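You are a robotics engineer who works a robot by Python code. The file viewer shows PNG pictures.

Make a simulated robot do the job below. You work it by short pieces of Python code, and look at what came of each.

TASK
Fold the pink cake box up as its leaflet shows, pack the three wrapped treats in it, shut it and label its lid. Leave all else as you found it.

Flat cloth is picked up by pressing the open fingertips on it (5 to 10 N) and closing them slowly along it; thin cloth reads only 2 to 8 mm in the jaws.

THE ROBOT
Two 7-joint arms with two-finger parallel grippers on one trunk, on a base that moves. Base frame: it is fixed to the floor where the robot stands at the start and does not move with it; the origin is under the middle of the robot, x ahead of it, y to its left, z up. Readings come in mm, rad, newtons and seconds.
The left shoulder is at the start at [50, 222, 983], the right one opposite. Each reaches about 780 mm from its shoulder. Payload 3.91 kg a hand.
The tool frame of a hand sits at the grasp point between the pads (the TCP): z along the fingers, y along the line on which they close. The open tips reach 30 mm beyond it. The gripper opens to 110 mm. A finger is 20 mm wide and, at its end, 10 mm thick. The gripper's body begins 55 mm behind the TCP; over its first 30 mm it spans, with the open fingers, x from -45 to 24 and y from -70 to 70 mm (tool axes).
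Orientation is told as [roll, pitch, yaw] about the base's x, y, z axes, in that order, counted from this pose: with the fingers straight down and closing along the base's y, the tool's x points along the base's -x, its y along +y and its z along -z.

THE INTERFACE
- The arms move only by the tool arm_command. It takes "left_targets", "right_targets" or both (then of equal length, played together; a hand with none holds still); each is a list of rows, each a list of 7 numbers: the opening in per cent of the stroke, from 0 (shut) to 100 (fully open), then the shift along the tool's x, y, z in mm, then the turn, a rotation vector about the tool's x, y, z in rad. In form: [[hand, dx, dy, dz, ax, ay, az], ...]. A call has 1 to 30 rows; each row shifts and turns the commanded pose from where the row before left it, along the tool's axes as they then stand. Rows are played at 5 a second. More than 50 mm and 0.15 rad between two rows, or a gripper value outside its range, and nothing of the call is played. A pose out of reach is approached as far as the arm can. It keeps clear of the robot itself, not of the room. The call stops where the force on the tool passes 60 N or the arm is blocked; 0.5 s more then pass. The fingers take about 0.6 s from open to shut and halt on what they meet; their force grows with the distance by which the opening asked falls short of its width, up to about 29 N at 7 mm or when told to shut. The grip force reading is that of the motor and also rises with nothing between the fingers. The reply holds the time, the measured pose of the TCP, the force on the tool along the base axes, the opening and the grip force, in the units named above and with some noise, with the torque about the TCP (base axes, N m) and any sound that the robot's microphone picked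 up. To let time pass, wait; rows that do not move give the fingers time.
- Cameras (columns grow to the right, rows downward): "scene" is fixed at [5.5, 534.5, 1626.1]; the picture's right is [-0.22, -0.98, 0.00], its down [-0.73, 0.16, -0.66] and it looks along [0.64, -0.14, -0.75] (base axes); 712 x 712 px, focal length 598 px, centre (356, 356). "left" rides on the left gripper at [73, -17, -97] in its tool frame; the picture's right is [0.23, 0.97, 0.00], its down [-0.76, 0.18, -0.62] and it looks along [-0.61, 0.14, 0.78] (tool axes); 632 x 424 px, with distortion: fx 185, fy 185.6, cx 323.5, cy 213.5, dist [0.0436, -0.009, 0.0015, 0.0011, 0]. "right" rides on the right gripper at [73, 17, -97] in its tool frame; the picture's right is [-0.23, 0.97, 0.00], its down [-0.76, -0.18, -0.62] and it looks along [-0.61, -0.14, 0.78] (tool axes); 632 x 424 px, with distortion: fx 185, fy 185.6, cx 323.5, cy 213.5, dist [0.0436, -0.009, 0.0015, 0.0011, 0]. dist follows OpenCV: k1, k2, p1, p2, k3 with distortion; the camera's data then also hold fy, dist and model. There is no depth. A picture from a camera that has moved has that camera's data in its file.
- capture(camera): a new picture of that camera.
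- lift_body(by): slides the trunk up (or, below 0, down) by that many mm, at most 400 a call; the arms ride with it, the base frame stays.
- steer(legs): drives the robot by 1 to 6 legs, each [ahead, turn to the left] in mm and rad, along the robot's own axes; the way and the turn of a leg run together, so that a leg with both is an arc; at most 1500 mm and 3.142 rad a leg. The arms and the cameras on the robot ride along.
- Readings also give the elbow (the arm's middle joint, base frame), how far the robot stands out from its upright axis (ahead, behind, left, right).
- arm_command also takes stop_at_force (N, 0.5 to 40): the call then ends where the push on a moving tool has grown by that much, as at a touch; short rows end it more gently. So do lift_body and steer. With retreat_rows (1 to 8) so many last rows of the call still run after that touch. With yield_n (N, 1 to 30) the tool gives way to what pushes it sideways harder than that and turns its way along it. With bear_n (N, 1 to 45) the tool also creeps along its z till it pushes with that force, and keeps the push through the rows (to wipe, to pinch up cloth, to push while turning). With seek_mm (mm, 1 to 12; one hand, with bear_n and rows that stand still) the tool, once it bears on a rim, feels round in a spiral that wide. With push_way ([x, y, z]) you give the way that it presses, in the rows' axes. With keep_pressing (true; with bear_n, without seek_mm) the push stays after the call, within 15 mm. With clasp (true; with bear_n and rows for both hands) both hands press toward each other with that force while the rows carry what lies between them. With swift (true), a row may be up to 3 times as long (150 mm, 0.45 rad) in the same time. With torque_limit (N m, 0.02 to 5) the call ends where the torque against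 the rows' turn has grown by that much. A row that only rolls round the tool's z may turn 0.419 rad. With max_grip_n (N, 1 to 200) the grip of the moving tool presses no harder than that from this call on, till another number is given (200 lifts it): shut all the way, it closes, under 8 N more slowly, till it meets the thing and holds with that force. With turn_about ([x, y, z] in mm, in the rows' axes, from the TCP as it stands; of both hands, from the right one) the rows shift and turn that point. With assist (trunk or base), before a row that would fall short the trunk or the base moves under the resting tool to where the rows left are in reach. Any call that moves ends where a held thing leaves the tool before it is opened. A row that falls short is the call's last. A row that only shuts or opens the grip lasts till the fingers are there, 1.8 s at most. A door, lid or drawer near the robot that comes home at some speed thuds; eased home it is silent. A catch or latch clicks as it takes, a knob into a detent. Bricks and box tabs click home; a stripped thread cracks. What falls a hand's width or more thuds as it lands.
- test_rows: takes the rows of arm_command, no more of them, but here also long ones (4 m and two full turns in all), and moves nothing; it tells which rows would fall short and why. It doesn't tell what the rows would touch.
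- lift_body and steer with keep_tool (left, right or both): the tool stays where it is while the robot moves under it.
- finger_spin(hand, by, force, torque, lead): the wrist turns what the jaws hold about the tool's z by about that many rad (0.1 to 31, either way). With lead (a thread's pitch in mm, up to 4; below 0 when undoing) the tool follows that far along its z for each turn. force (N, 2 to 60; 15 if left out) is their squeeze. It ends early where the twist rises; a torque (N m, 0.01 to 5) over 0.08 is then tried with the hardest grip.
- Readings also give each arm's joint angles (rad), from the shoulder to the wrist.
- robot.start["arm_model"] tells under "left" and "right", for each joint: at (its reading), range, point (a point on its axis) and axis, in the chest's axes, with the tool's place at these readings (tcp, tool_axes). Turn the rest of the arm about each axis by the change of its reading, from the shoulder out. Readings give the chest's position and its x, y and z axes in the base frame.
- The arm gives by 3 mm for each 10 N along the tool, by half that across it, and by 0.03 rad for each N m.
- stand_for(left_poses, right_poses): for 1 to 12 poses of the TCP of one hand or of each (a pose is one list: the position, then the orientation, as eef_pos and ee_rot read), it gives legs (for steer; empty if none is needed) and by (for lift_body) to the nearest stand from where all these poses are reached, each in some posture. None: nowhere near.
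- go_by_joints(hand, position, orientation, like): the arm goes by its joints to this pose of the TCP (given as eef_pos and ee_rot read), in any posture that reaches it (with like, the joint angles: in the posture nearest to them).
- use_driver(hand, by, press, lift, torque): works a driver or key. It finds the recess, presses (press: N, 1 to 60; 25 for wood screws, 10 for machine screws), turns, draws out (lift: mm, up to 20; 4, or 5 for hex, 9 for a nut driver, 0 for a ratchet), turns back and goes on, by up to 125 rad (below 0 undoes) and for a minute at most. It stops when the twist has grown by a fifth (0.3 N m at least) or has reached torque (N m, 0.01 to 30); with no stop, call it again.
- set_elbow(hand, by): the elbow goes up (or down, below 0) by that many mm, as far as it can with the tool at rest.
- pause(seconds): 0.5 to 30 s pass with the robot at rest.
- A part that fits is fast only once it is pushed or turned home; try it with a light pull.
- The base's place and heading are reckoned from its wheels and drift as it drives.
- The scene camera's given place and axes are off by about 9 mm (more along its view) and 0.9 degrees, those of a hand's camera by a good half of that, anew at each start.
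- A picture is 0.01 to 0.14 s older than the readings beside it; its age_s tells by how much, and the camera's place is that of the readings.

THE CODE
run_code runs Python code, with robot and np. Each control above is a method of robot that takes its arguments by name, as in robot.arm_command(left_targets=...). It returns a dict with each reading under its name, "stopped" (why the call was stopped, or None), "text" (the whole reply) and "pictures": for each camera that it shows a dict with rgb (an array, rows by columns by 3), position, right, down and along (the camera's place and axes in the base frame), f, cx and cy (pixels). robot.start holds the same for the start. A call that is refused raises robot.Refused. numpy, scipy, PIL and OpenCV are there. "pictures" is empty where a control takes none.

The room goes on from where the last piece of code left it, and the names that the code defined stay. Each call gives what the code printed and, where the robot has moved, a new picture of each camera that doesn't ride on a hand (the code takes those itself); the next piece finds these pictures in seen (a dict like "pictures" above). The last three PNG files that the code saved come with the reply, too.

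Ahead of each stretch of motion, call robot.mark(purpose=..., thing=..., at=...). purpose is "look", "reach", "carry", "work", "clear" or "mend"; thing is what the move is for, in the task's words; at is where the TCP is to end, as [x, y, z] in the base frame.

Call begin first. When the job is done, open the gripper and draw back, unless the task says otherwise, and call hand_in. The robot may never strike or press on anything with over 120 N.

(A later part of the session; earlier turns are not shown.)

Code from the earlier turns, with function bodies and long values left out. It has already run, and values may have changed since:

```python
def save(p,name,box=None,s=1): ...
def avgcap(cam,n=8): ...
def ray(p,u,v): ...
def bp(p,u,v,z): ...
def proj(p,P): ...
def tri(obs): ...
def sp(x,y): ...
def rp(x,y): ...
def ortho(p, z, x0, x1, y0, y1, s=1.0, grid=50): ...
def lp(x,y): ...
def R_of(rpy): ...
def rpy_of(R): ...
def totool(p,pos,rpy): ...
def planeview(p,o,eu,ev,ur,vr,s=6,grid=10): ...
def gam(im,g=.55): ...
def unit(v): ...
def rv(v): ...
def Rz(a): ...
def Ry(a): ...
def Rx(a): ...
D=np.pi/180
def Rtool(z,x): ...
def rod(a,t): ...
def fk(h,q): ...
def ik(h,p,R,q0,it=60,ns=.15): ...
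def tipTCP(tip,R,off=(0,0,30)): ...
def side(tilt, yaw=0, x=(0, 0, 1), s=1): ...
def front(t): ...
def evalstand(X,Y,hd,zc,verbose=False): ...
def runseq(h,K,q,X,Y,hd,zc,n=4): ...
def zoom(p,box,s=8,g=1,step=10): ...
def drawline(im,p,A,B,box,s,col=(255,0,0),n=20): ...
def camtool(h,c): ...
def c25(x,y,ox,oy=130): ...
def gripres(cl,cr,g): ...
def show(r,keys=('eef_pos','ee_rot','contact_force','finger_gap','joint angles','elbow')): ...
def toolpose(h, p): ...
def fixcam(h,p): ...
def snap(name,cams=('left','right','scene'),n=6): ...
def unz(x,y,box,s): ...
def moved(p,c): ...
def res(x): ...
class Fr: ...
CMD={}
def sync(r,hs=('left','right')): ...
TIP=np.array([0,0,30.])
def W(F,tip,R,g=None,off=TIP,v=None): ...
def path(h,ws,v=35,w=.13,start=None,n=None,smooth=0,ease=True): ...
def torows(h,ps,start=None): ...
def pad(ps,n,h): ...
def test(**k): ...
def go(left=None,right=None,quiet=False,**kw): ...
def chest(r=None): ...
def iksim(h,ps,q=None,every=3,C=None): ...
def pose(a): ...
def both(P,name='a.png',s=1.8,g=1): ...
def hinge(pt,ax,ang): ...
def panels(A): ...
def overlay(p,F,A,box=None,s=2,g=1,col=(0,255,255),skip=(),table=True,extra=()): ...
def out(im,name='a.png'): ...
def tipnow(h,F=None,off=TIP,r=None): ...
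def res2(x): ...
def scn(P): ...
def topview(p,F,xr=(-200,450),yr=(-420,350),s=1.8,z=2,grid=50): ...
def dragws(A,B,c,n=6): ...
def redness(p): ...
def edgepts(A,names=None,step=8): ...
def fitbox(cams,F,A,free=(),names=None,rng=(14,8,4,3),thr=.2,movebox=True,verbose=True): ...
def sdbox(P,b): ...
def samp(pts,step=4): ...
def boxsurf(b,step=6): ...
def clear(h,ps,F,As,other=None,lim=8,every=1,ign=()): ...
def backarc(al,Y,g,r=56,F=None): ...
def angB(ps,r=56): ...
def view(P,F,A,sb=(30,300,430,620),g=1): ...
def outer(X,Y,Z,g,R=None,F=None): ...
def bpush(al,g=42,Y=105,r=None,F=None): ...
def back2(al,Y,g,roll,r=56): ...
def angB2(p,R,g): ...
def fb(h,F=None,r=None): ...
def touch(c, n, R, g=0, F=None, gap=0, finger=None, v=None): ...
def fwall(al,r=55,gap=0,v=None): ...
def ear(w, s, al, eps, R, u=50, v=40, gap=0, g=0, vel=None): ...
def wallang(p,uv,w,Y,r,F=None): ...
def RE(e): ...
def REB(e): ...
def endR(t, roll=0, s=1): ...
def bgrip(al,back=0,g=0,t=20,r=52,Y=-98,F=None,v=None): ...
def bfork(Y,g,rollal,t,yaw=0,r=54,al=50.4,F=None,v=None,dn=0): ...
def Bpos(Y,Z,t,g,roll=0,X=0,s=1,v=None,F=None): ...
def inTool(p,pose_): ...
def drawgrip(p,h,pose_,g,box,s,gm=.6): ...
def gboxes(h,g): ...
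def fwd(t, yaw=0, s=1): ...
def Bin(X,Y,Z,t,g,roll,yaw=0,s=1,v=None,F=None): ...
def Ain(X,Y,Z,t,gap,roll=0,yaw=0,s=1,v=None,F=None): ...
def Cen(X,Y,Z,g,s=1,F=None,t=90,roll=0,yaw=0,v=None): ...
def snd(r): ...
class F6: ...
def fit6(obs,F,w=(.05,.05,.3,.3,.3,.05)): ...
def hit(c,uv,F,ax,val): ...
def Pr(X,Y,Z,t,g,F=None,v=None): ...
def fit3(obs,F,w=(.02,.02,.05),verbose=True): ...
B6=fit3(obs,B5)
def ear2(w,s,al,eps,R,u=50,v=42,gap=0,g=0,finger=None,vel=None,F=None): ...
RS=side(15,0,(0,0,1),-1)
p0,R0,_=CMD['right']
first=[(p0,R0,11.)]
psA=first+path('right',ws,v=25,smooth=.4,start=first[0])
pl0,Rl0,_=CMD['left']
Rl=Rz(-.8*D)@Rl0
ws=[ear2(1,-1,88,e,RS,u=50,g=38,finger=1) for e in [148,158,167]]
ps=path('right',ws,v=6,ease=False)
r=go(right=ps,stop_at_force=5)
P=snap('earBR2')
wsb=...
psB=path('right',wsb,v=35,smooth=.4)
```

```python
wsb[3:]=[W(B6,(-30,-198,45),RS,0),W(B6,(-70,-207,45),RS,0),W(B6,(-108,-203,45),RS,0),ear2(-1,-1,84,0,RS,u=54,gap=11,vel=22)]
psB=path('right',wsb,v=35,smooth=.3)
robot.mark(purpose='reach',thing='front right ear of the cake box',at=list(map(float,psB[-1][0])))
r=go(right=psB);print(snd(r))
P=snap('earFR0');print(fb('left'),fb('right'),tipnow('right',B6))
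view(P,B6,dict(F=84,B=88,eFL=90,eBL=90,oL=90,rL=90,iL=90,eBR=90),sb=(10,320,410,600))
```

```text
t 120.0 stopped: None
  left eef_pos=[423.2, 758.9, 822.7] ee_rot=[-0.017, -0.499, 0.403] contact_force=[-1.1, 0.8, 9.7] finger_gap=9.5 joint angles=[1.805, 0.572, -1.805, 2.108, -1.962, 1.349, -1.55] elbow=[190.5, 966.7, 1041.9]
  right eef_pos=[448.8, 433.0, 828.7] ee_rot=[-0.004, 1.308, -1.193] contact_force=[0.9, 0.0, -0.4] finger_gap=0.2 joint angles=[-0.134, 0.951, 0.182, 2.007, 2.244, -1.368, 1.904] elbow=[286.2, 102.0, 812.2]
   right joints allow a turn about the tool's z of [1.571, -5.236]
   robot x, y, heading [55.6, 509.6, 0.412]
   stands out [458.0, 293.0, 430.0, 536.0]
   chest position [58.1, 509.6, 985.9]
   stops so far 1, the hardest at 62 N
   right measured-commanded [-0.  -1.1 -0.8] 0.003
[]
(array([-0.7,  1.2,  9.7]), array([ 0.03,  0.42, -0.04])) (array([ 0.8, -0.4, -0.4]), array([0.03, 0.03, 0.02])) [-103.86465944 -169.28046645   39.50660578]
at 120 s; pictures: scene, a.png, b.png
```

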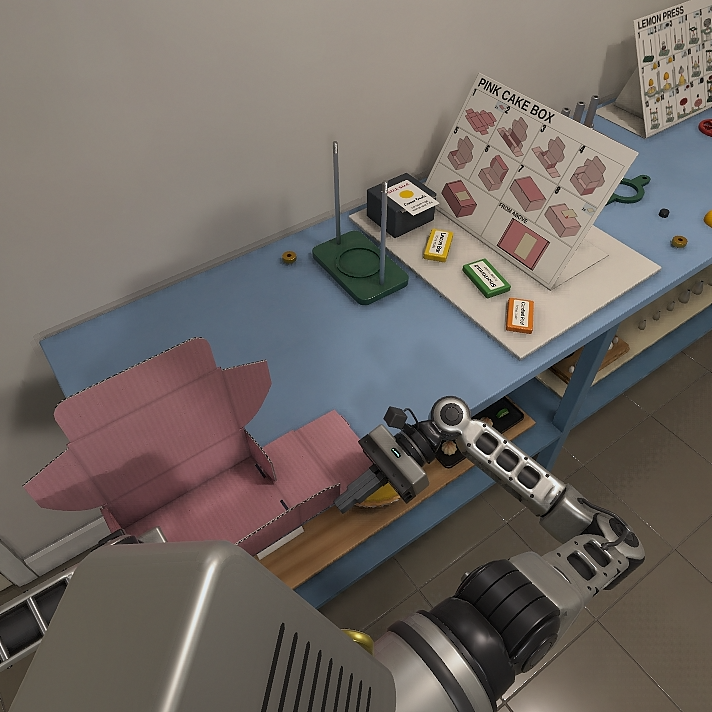

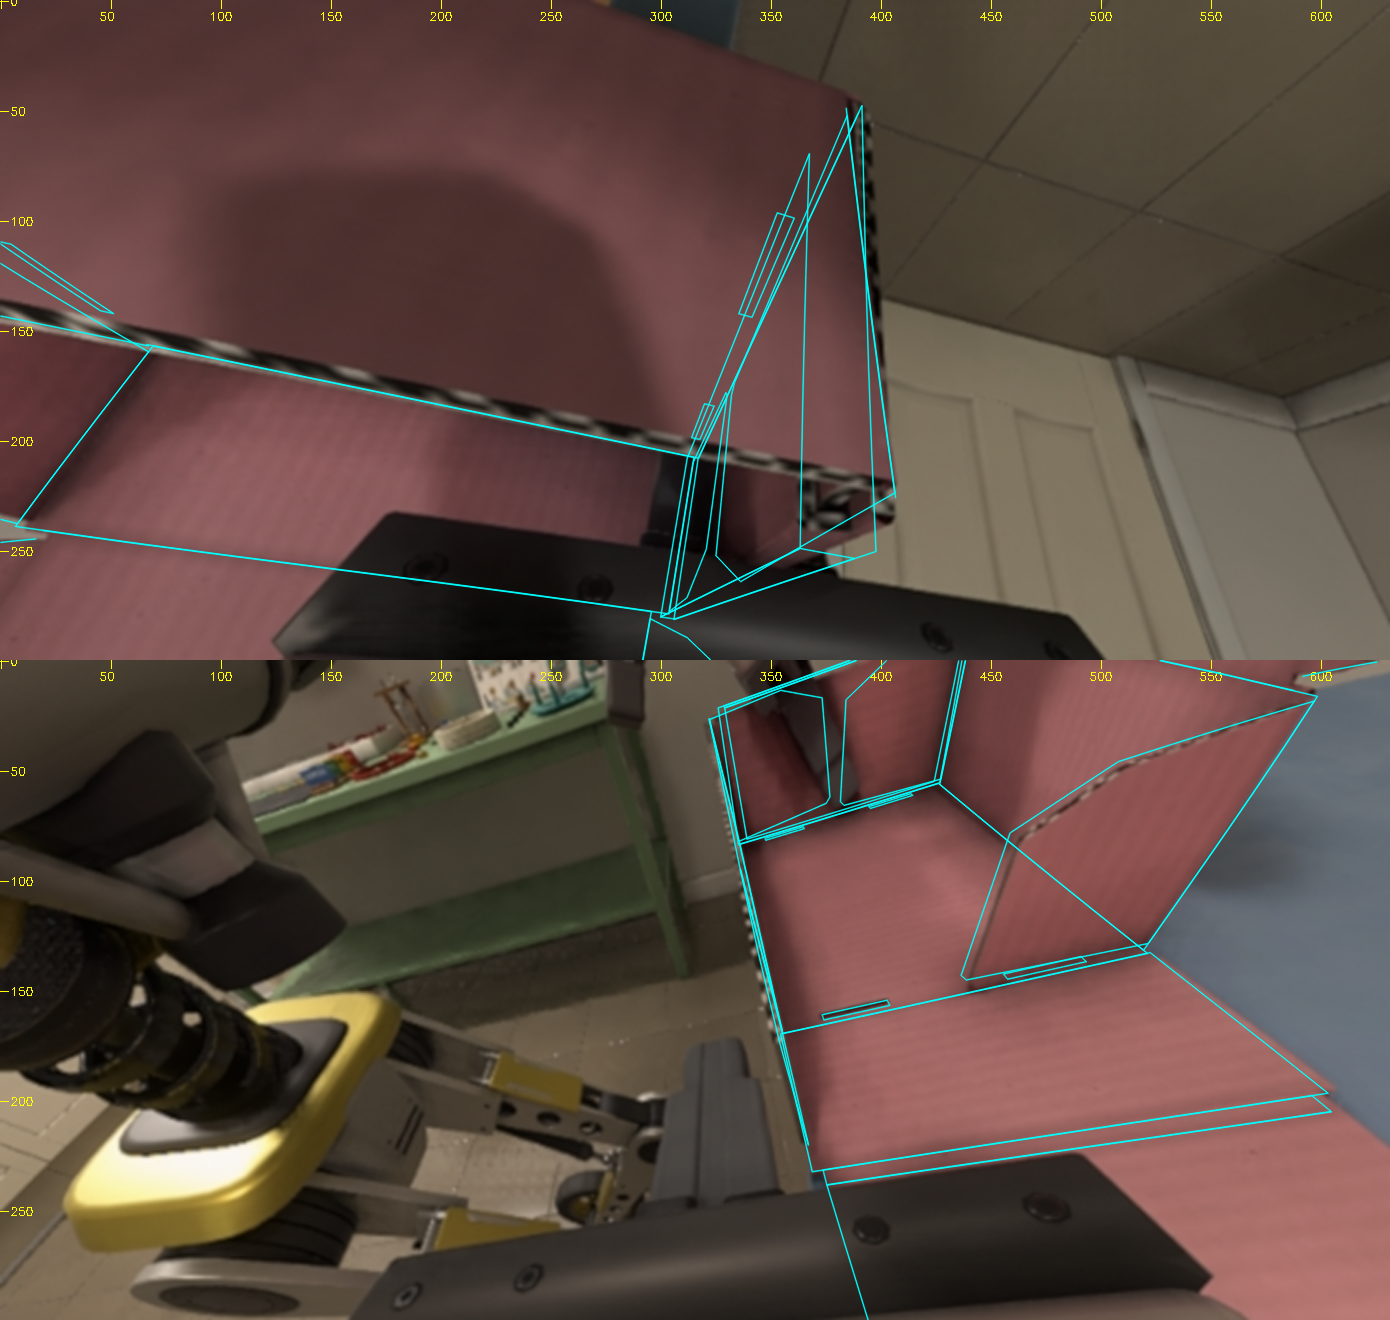

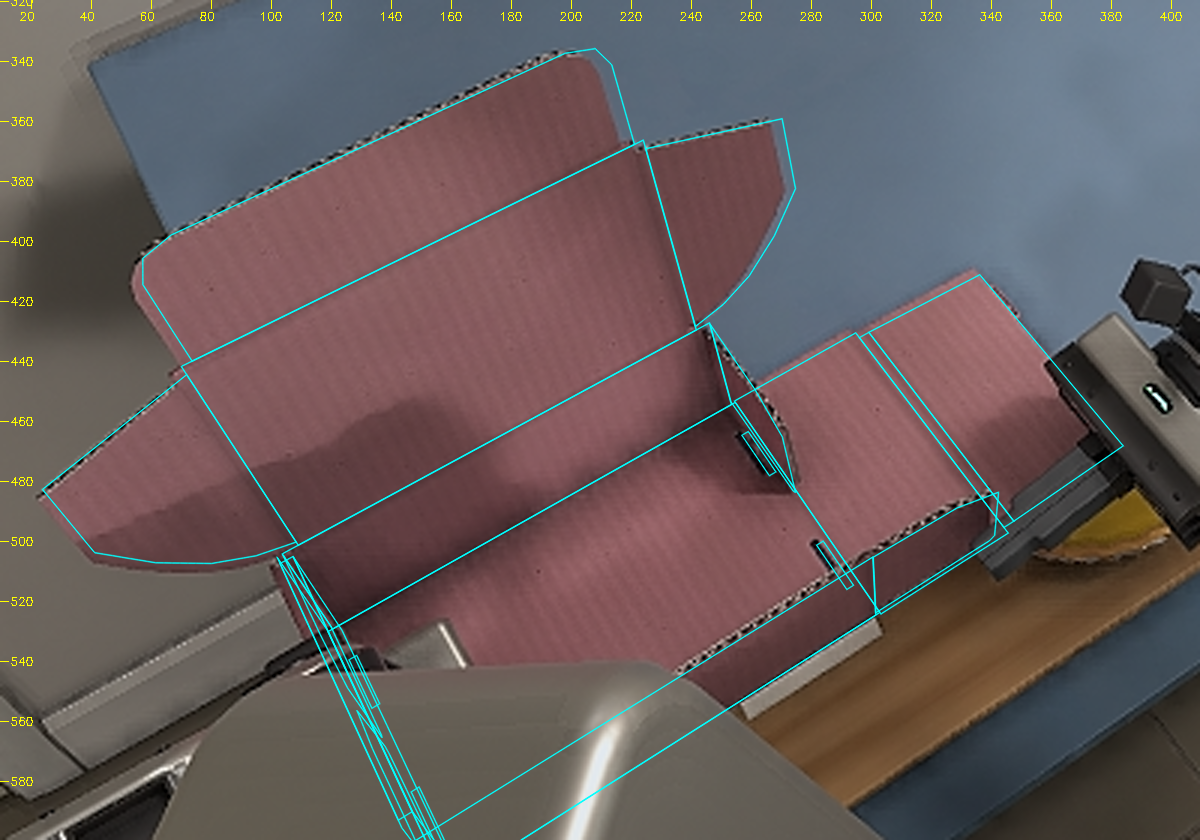

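```python
wsF=[ear2(-1,-1,86,e,RS,u=50,vel=20 if e<111 else 13) for e in [10,30,50,70,90,110,130,148,160,168]]
psF=path('right',wsF,v=20,smooth=.3)
def ER(t,roll=0): return endR(t,roll,-1)
wsO=[ear2(-1,-1,85,130,RS,u=50,vel=22),ear2(-1,-1,85,95,RS,u=50,vel=28),W(B6,(-20,-165,50),ER(17,82),0),W(B6,(-10,-298,52),ER(18,35),0),W(B6,(-5,-300,44),ER(18,0),0)]
psO=path('right',wsO,v=35,w=.14,start=psF[-1],smooth=.4)
def tiltL(beta,lift,p0R0,F,g):
    p0,R0=p0R0;c=F.p((0,118,0));Q=F.R@Rx(-beta*D)@F.R.T
    return (c+Q@(p0-c)+np.array([0,0,lift]),Q@R0,g)
L0=(CMD['left'][0].copy(),CMD['left'][1].copy())
psR=psF+psO;n=len(psR)
for i,q in enumerate(psR): print(i,np.round(B6.inv(q[0]+q[1]@TIP)))
test(right=psR,left=[tiltL(9,16,L0,B6,2.)]*n)
A=dict(F=85,B=88,eFL=90,eBL=90,oL=90,rL=90,iL=90,eBR=86)
clear('right',psR,B6,A,lim=7,ign=('eFR',))
print(B6.inv(tiltL(9,16,L0,B6,2.)[0]),B6.inv(L0[0]), (B6.R@Rx(-9*D))@np.array([0,-1,0]))
```

```text
0 [ -94. -167.   41.]
1 [ -76. -165.   43.]
2 [ -58. -160.   44.]
3 [ -43. -149.   45.]
4 [ -33. -133.   46.]
5 [ -29. -115.   46.]
6 [-31. -99.  46.]
7 [-36. -88.  46.]
8 [-43. -78.  45.]
9 [-53. -71.  45.]
10 [-58. -68.  44.]
11 [-50. -75.  45.]
12 [-37. -90.  47.]
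13 [ -30. -115.   47.]
14 [ -23. -147.   49.]
15 [ -19. -174.   50.]
16 [ -18. -195.   50.]
17 [ -16. -217.   51.]
18 [ -15. -238.   51.]
19 [ -13. -259.   51.]
20 [ -11. -280.   52.]
21 [ -10. -297.   52.]
22 [  -9. -299.   50.]
23 [  -8. -299.   48.]
24 [  -7. -299.   47.]
25 [  -6. -300.   45.]
26 [  -5. -300.   44.]
test: every row is in reach
10 [-58. -68.  44.] {'f-:F': 6.4}
[ -7.55576572 119.94166003  58.6209926 ] [ -7.55576572 113.2503628   42.4       ] [ 0.3652597  -0.91766749  0.15643447]
at 120 s; pictures: scene
```

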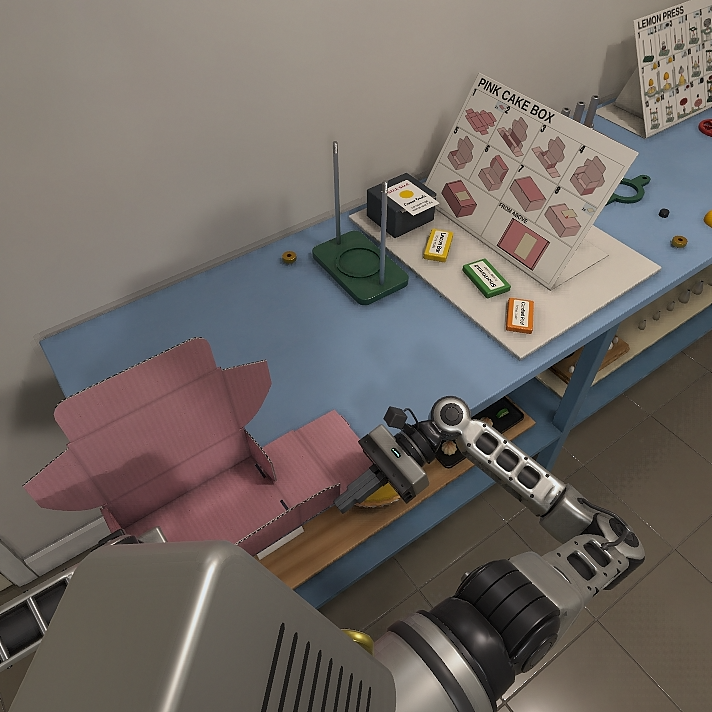

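```python
robot.mark(purpose='work',thing='front right ear of the cake box',at=list(map(float,psF[-1][0])))
r=go(right=psF+[psF[-1]],quiet=True);print(r['stopped'],snd(r),fb('right'),fb('left'))
if not r['stopped']:
    robot.mark(purpose='reach',thing='right end wall of the cake box',at=list(map(float,psO[-1][0])))
    k=len(psO);ss=[0]*(k-6)+[.1,.3,.5,.7,.9,1]
    psL=[tiltL(9*s,16*s,L0,B6,4.) for s in ss]
    r=go(right=psO,left=psL);print(snd(r))
P=snap('tilt');print(fb('left'),fb('right'),tipnow('right',B6))
c=B6.p((0,118,0));Q=B6.R@Rx(-9*D)@B6.R.T;BT=F6(c+Q@(B6.p((0,0,0))-c)+[0,0,16],Q@B6.R)
view(P,BT,dict(F=85,B=88,eFL=90,eBL=90,oL=90,rL=90,iL=90,eBR=86,eFR=86),sb=(10,320,450,600))
```

```text
right measured-commanded [-0.3 -1.5 -2.2] 0.004
None [] (array([1.7, 1.7, 0.4]), array([ 0.02, -0.01, -0.03])) (array([0.3, 0.5, 9.2]), array([-0.01,  0.44, -0.15]))
t 126.4 stopped: None
  left eef_pos=[422.1, 764.4, 835.9] ee_rot=[-0.19, -0.49, 0.487] contact_force=[-0.4, -0.9, -1.7] finger_gap=9.5 joint angles=[1.789, 0.696, -1.759, 2.155, -1.955, 1.237, -1.56] elbow=[161.8, 989.4, 1034.8]
  right eef_pos=[590.3, 348.6, 832.9] ee_rot=[1.253, 0.004, 0.384] contact_force=[-0.3, 0.7, -0.3] finger_gap=0.2 joint angles=[0.456, 0.937, -0.035, 1.265, 2.164, -1.836, 0.173] elbow=[376.7, 146.8, 838.2]
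   left joints allow a turn about the tool's z of [1.571, -5.061]
   right joints allow a turn about the tool's z of [2.967, -3.142]
   robot x, y, heading [55.6, 509.6, 0.412]
   stands out [466.0, 293.0, 461.0, 587.0]
   chest position [58.3, 509.3, 986.6]
   stops so far 1, the hardest at 62 N
   left measured-commanded [ 1.6  0.2 -4.1] 0.008
   right measured-commanded [ 1.5  0.1 -1.8] 0.008
[]
(array([-0.7, -0.7, -1.7]), array([0.11, 0.03, 0.  ])) (array([ 0. ,  0.8, -0.3]), array([-0.  , -0.01, -0.01])) [  -3.70307072 -300.49822167   42.12585518]
at 126 s; pictures: scene, a.png, b.png
```

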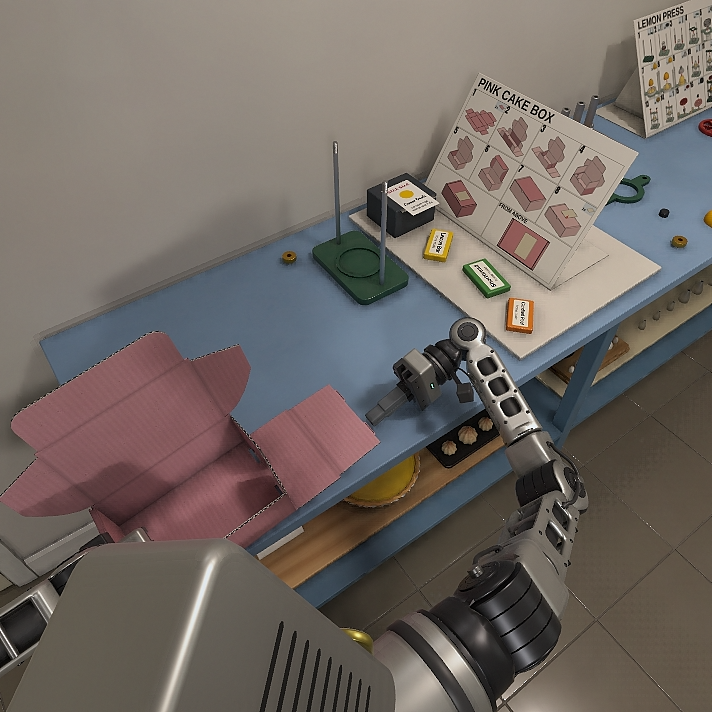

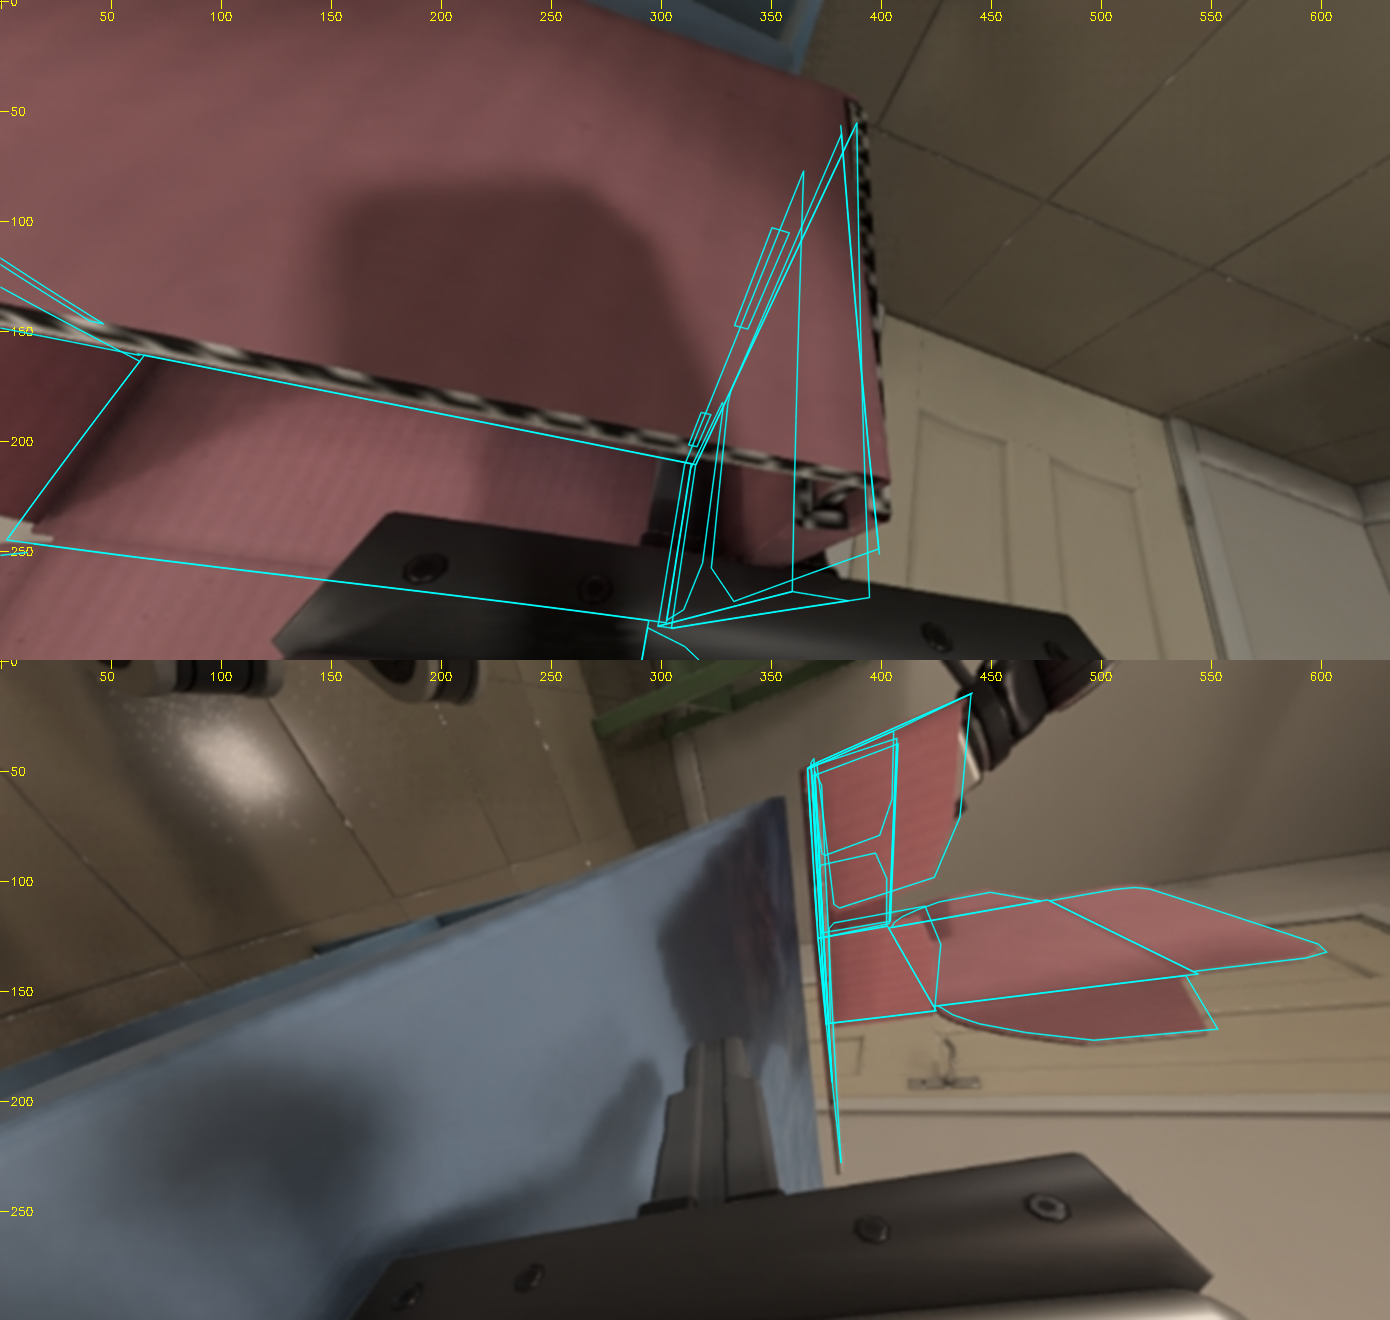

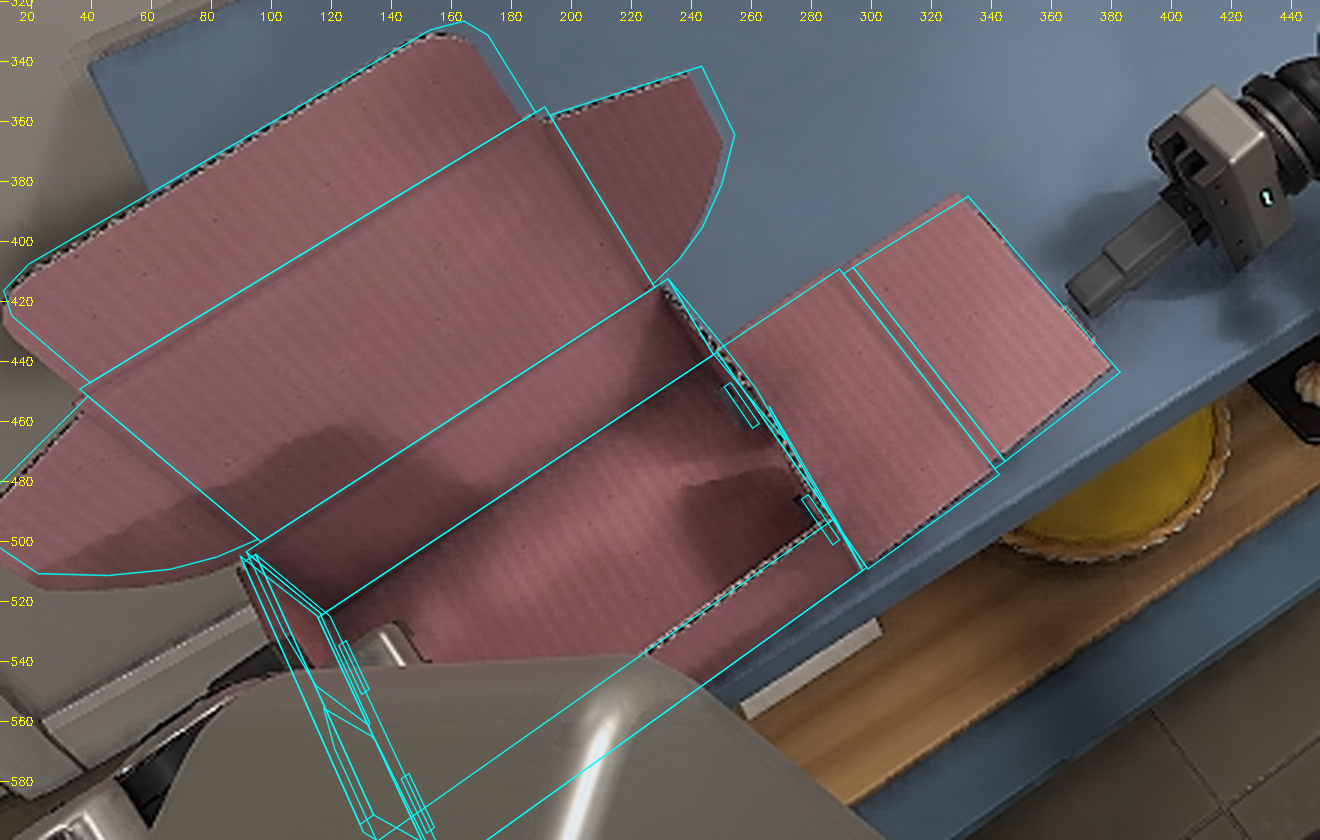

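```python
wsI=[W(B6,(-5,-232,42),ER(18),0,v=28)]
wsU=[Bin(-5,212,72,18,8,0,s=-1,F=B6,v=16),Bin(-5,180,90,18,28,0,s=-1,F=B6,v=20),Bin(-5,148,99,19,45,0,s=-1,F=B6,v=20),Bin(-5,122,101,20,50,0,s=-1,F=B6,v=14),
     Ain(-5,120,50,22,56,s=-1,F=B6,v=10),Ain(-5,119.6,52,45,62,s=-1,F=B6),Ain(-5,119.3,56,66,60,s=-1,F=B6),Ain(-5,119.2,60,90,55,s=-1,F=B6)]
psR=path('right',wsI+wsU,v=22,w=.12,smooth=.3)
for i,q in enumerate(psR):
    R=B6.R.T@q[1];print(i,np.round(B6.inv(q[0]+q[1]@[0,q[2]*.55,30])),np.round(B6.inv(q[0]+q[1]@[0,-q[2]*.55,30])),round(q[2]),round(np.degrees(np.arcsin(-R[2,2]))))
ss=[1,1,1,.95,.8,.55,.3,.1,0]
psL=[tiltL(9*s,16*s,L0,B6,4.) for s in ss]
test(right=psR,left=pad(psL,len(psR),'left'))
A=dict(F=85,B=88,eFL=90,eBL=90,oL=90,rL=90,iL=90,eBR=86,eFR=86,oR=90)
clear('right',psR,B6,A,other=[psL[-1]],lim=12,ign=('oR','rR','iR','eFR','eBR'))
```

```text
0 [  -5. -286.   44.] [  -5. -286.   44.] 0 18
1 [  -5. -259.   43.] [  -5. -259.   43.] 0 18
2 [  -5. -234.   43.] [  -5. -234.   43.] 0 18
3 [  -5. -222.   56.] [  -5. -224.   52.] 4 18
4 [  -5. -212.   70.] [  -5. -215.   62.] 8 18
5 [  -5. -193.   83.] [  -5. -200.   62.] 20 18
6 [  -5. -172.   92.] [  -5. -183.   58.] 32 18
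7 [  -5. -151.   98.] [  -5. -166.   53.] 44 19
8 [  -5. -135.  100.] [  -5. -153.   51.] 47 19
9 [  -5. -122.  101.] [  -5. -141.   49.] 50 20
10 [  -5. -111.  101.] [  -5. -131.   50.] 50 21
11 [  -5. -102.  102.] [  -5. -122.   50.] 51 22
12 [ -5. -94. 101.] [  -5. -120.   50.] 52 27
13 [ -5. -87. 100.] [  -5. -120.   51.] 54 34
14 [ -5. -80.  98.] [  -5. -120.   51.] 55 40
15 [ -5. -74.  95.] [  -5. -120.   52.] 56 47
16 [ -5. -70.  90.] [  -5. -120.   54.] 56 53
17 [ -5. -67.  85.] [  -5. -119.   55.] 55 60
18 [ -5. -64.  80.] [  -5. -119.   56.] 54 67
19 [ -5. -63.  74.] [  -5. -119.   57.] 53 73
20 [ -5. -63.  68.] [  -5. -119.   59.] 52 80
21 [ -5. -64.  63.] [  -5. -119.   60.] 51 87
22 [ -5. -64.  60.] [  -5. -119.   60.] 50 90
test: every row is in reach
at 126 s; pictures: scene
```

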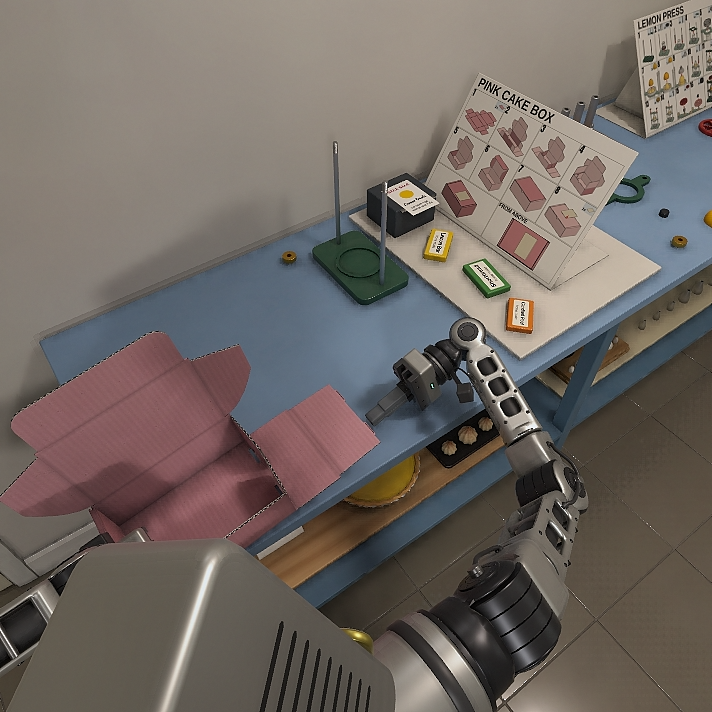

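```python
wsU=[Bin(-5,212,73,18,10,0,s=-1,F=B6,v=16),Bin(-5,182,94,18,32,0,s=-1,F=B6,v=20),Bin(-5,149,108,19,52,0,s=-1,F=B6,v=20),Bin(-5,122,113,20,60,0,s=-1,F=B6,v=14),
     Ain(-5,120,50,23,68,s=-1,F=B6,v=10),Ain(-5,119.6,52,45,67,s=-1,F=B6),Ain(-5,119.3,56,66,61,s=-1,F=B6),Ain(-5,119.2,60,90,55,s=-1,F=B6)]
psR=path('right',wsI+wsU,v=22,w=.12,smooth=.3)
robot.mark(purpose='work',thing='right end wall of the cake box',at=list(map(float,psR[-1][0])))
r=go(right=psR,left=psL);print(snd(r))
P=snap('wrapR');print(fb('left'),fb('right'),tipnow('right',B6))
view(P,B6,dict(F=85,B=88,eFL=90,eBL=90,oL=90,rL=90,iL=90,eBR=90,eFR=90,oR=90,rR=56,iR=56),sb=(10,320,450,600))
```

```text
t 131.5 stopped: None
  left eef_pos=[423.1, 758.3, 823.3] ee_rot=[-0.015, -0.496, 0.404] contact_force=[1.4, 1.9, 7.9] finger_gap=9.5 joint angles=[1.803, 0.572, -1.798, 2.107, -1.957, 1.356, -1.55] elbow=[188.8, 969.4, 1038.0]
  right eef_pos=[500.9, 567.2, 869.7] ee_rot=[-0.006, -0.001, 0.385] contact_force=[0.8, -3.0, 1.4] finger_gap=55.6 joint angles=[1.485, 0.581, -1.215, 1.782, 1.562, -1.894, 1.216] elbow=[490.0, 295.9, 969.7]
   left joints allow a turn about the tool's z of [1.571, -5.061]
   right joints allow a turn about the tool's z of [1.745, -4.189]
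   robot x, y, heading [55.6, 509.6, 0.412]
   stands out [475.0, 293.0, 430.0, 437.0]
   chest position [57.1, 510.2, 984.2]
   stops so far 1, the hardest at 62 N
   left measured-commanded [ 0.1  0.3 -0.5] 0.006
   right measured-commanded [-0.3 -1.3 -1.7] 0.009
[]
(array([2. , 1.2, 7.9]), array([0.11, 0.42, 0.05])) (array([-0.5, -3.1,  1.4]), array([0.02, 0.  , 0.02])) [ -5.70753322 -93.01134343  58.300555  ]
at 131 s; pictures: scene, a.png, b.png
```

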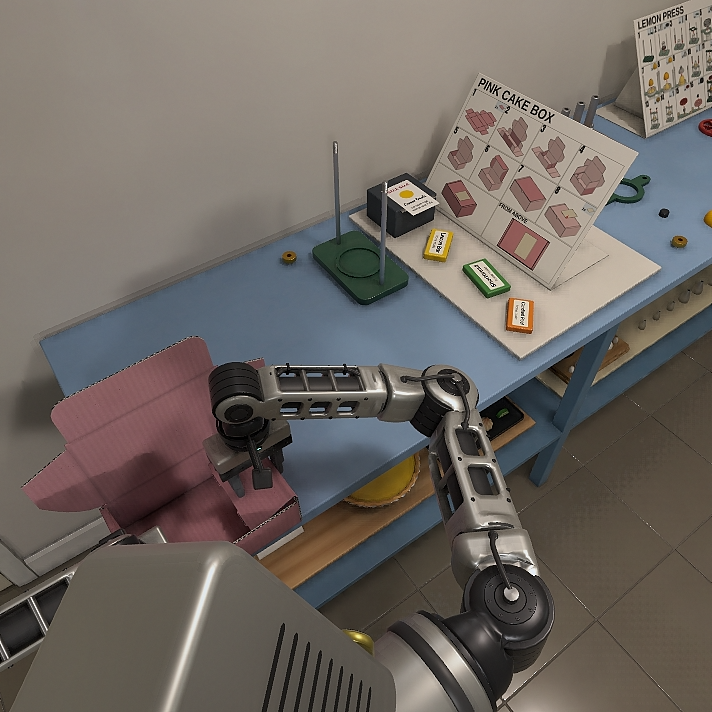

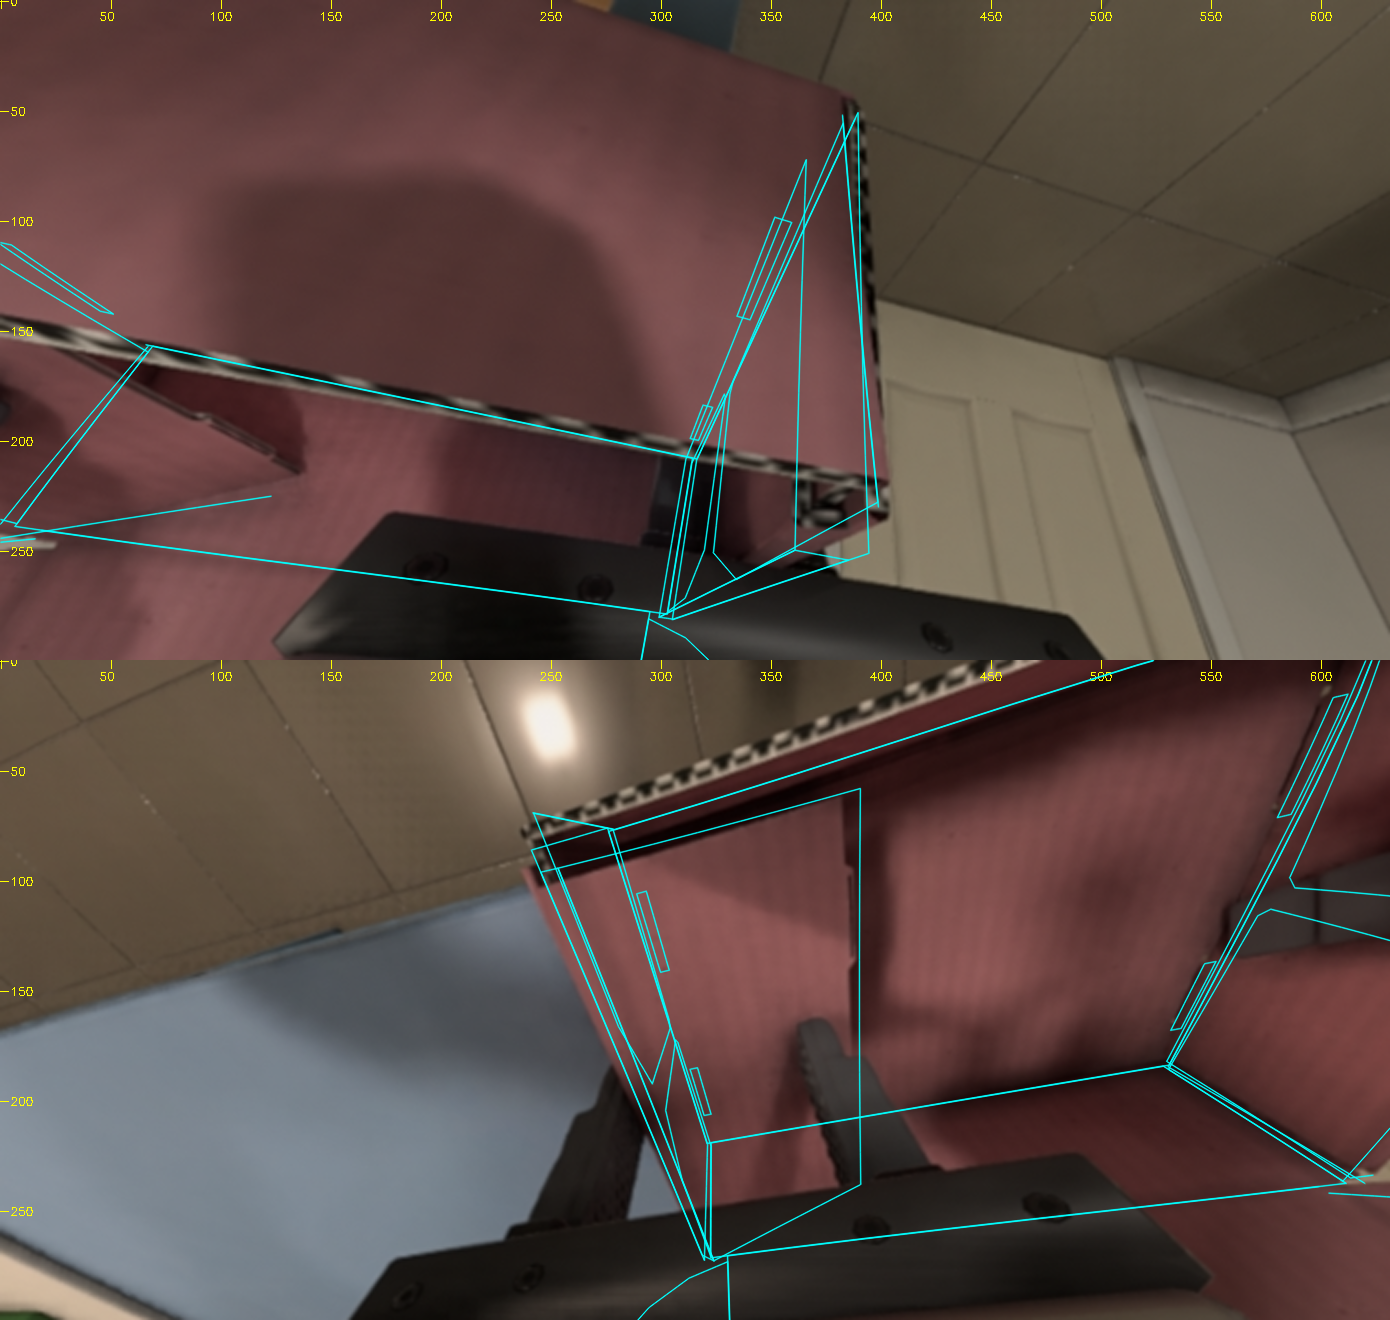

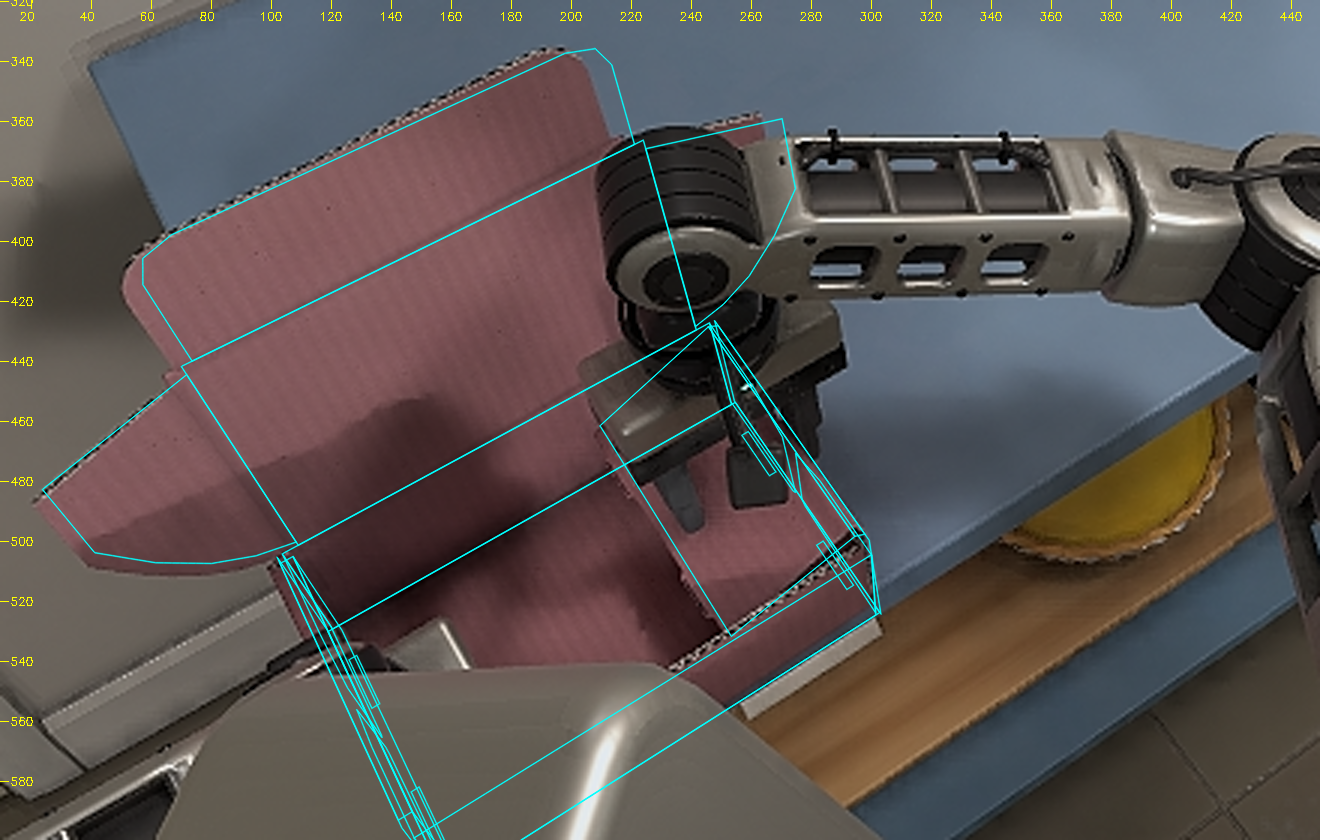

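```python
B7=Fr(B6.p((2.5,0,0)),np.arctan2(B6.R[1,0],B6.R[0,0])+1.0*D)
def AinP(X,Z,pit,gap,Y=119.6,v=None,F=None):
    g=gap/1.1;return W(F or B7,(X,-Y,Z),front(pit),g,(0,-g*.55,30),v)
ws=[AinP(-3,47,8,44),AinP(8,35,20,33),AinP(17,28,30,25),AinP(17,28,30,17,v=4),Pr(17,-114.8,28,30,2,F=B7,v=3)]
ps=path('right',ws,v=9,w=.1,ease=False);ps+=[ps[-1]]*2
for q in ps: print(np.round(B7.inv(q[0]+q[1]@TIP),1),round(q[2]))
ps2=path('right',[Pr(17,-114.8,5,30,7,F=B7)],start=ps[-1],v=10)
test(right=ps+ps2)
A=dict(F=85,B=88,eFL=90,eBL=90,oL=90,rL=90,iL=90,eBR=90,eFR=90,oR=90,rR=90,iR=90)
clear('right',ps+ps2[:2],B7,A,other=[CMD['left']],lim=12,ign=('oR','iR','eFR','eBR'))
```

```text
[ -5.5 -95.1  52.3] 44
[ -1.5 -98.4  45.3] 39
[   3.6 -100.9   39.8] 34
[   8.6 -103.4   34.5] 29
[  13.6 -105.6   30.6] 25
[  17.  -108.3   28. ] 21
[  17.  -111.9   28. ] 13
[  17.  -114.8   28. ] 2
[  17.  -114.8   28. ] 2
[  17.  -114.8   28. ] 2
test: every row is in reach
0 [ -5. -95.  52.] {'f-:rR': 1.6}
1 [ -1. -98.  45.] {'f-:rR': 1.9}
2 [   4. -101.   40.] {'f-:rR': 1.9}
3 [   9. -103.   35.] {'f-:rR': 1.9}
4 [  14. -106.   31.] {'f-:rR': 1.9}
5 [  17. -108.   28.] {'f-:rR': 1.9, 'rail:rR': 9.1}
6 [  17. -112.   28.] {'f+:rR': 4.4, 'f-:rR': 1.1, 'rail:rR': 9.1}
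7 [  17. -115.   28.] {'f+:rR': -4.3, 'f-:rR': -1.8, 'rail:rR': 9.1}
8 [  17. -115.   28.] {'f+:rR': -4.3, 'f-:rR': -1.8, 'rail:rR': 9.1}
9 [  17. -115.   28.] {'f+:rR': -4.3, 'f-:rR': -1.8, 'rail:rR': 9.1}
10 [  17. -115.   24.] {'f+:rR': -3.8, 'f-:rR': -1.3, 'rail:rR': 5.3}
11 [  17. -115.   16.] {'f+:base': 9.5, 'f+:table': 11.5, 'f+:rR': -2.9, 'f-:base': 9.5, 'f-:table': 11.5, 'f-:rR': -0.4, 'rail:rR': -2.0, 'body:rR': 10.6}
at 131 s; pictures: scene
```

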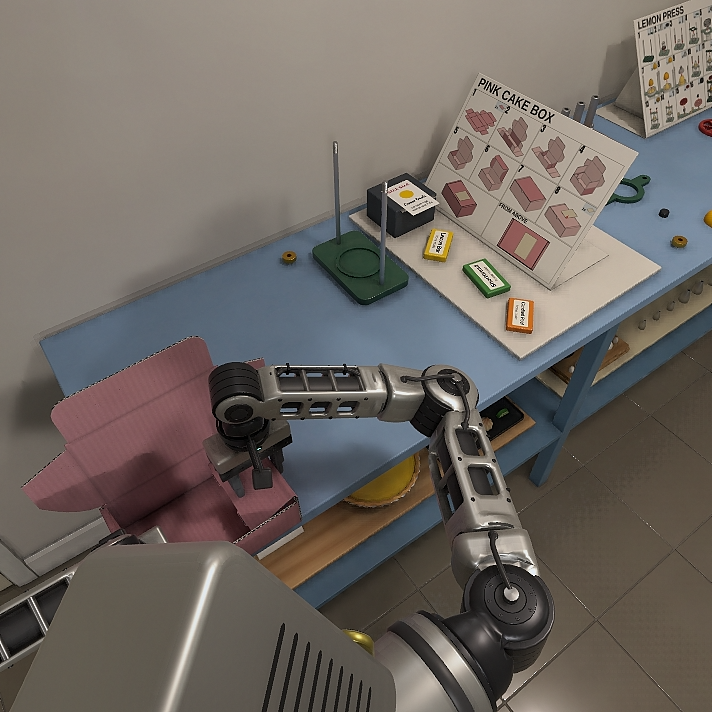

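```python
robot.mark(purpose='work',thing='right inner wall of the cake box',at=list(map(float,ps[-1][0])))
r=go(right=ps);print(snd(r),r['right_grasp_force'])
P=snap('sqR');print(fb('left'),fb('right'),tipnow('right',B7))
both(P,'a.png',2);out(zoom(P['right'],(200,160,330,280),9,.7),'b.png')
```

```text
t 133.5 stopped: None
  left eef_pos=[422.5, 760.0, 822.2] ee_rot=[-0.003, -0.495, 0.412] contact_force=[0.9, 5.7, 8.6] finger_gap=9.5 joint angles=[1.806, 0.564, -1.798, 2.096, -1.95, 1.372, -1.545] elbow=[191.0, 965.9, 1042.5]
  right eef_pos=[515.3, 554.9, 842.0] ee_rot=[0.033, -0.526, 0.399] contact_force=[-9.3, 2.2, 17.9] finger_gap=20.1 joint angles=[1.442, 0.803, -1.344, 2.19, 1.07, -1.588, 1.335] elbow=[472.3, 231.1, 960.2]
   right joints allow a turn about the tool's z of [1.92, -4.538]
   robot x, y, heading [55.6, 509.7, 0.413]
   stands out [461.0, 293.0, 428.0, 487.0]
   chest position [56.7, 509.3, 983.7]
   stops so far 1, the hardest at 62 N
   right measured-commanded [-5.1  3.5  6.6] 0.035
[] 26.6
(array([3.1, 4.9, 8.6]), array([0.39, 0.55, 0.49])) (array([-7.7,  5.7, 17.9]), array([0.7 , 0.23, 0.24])) [  13.73055247 -108.54742818   34.66945671]
at 134 s; pictures: scene, a.png, b.png
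```

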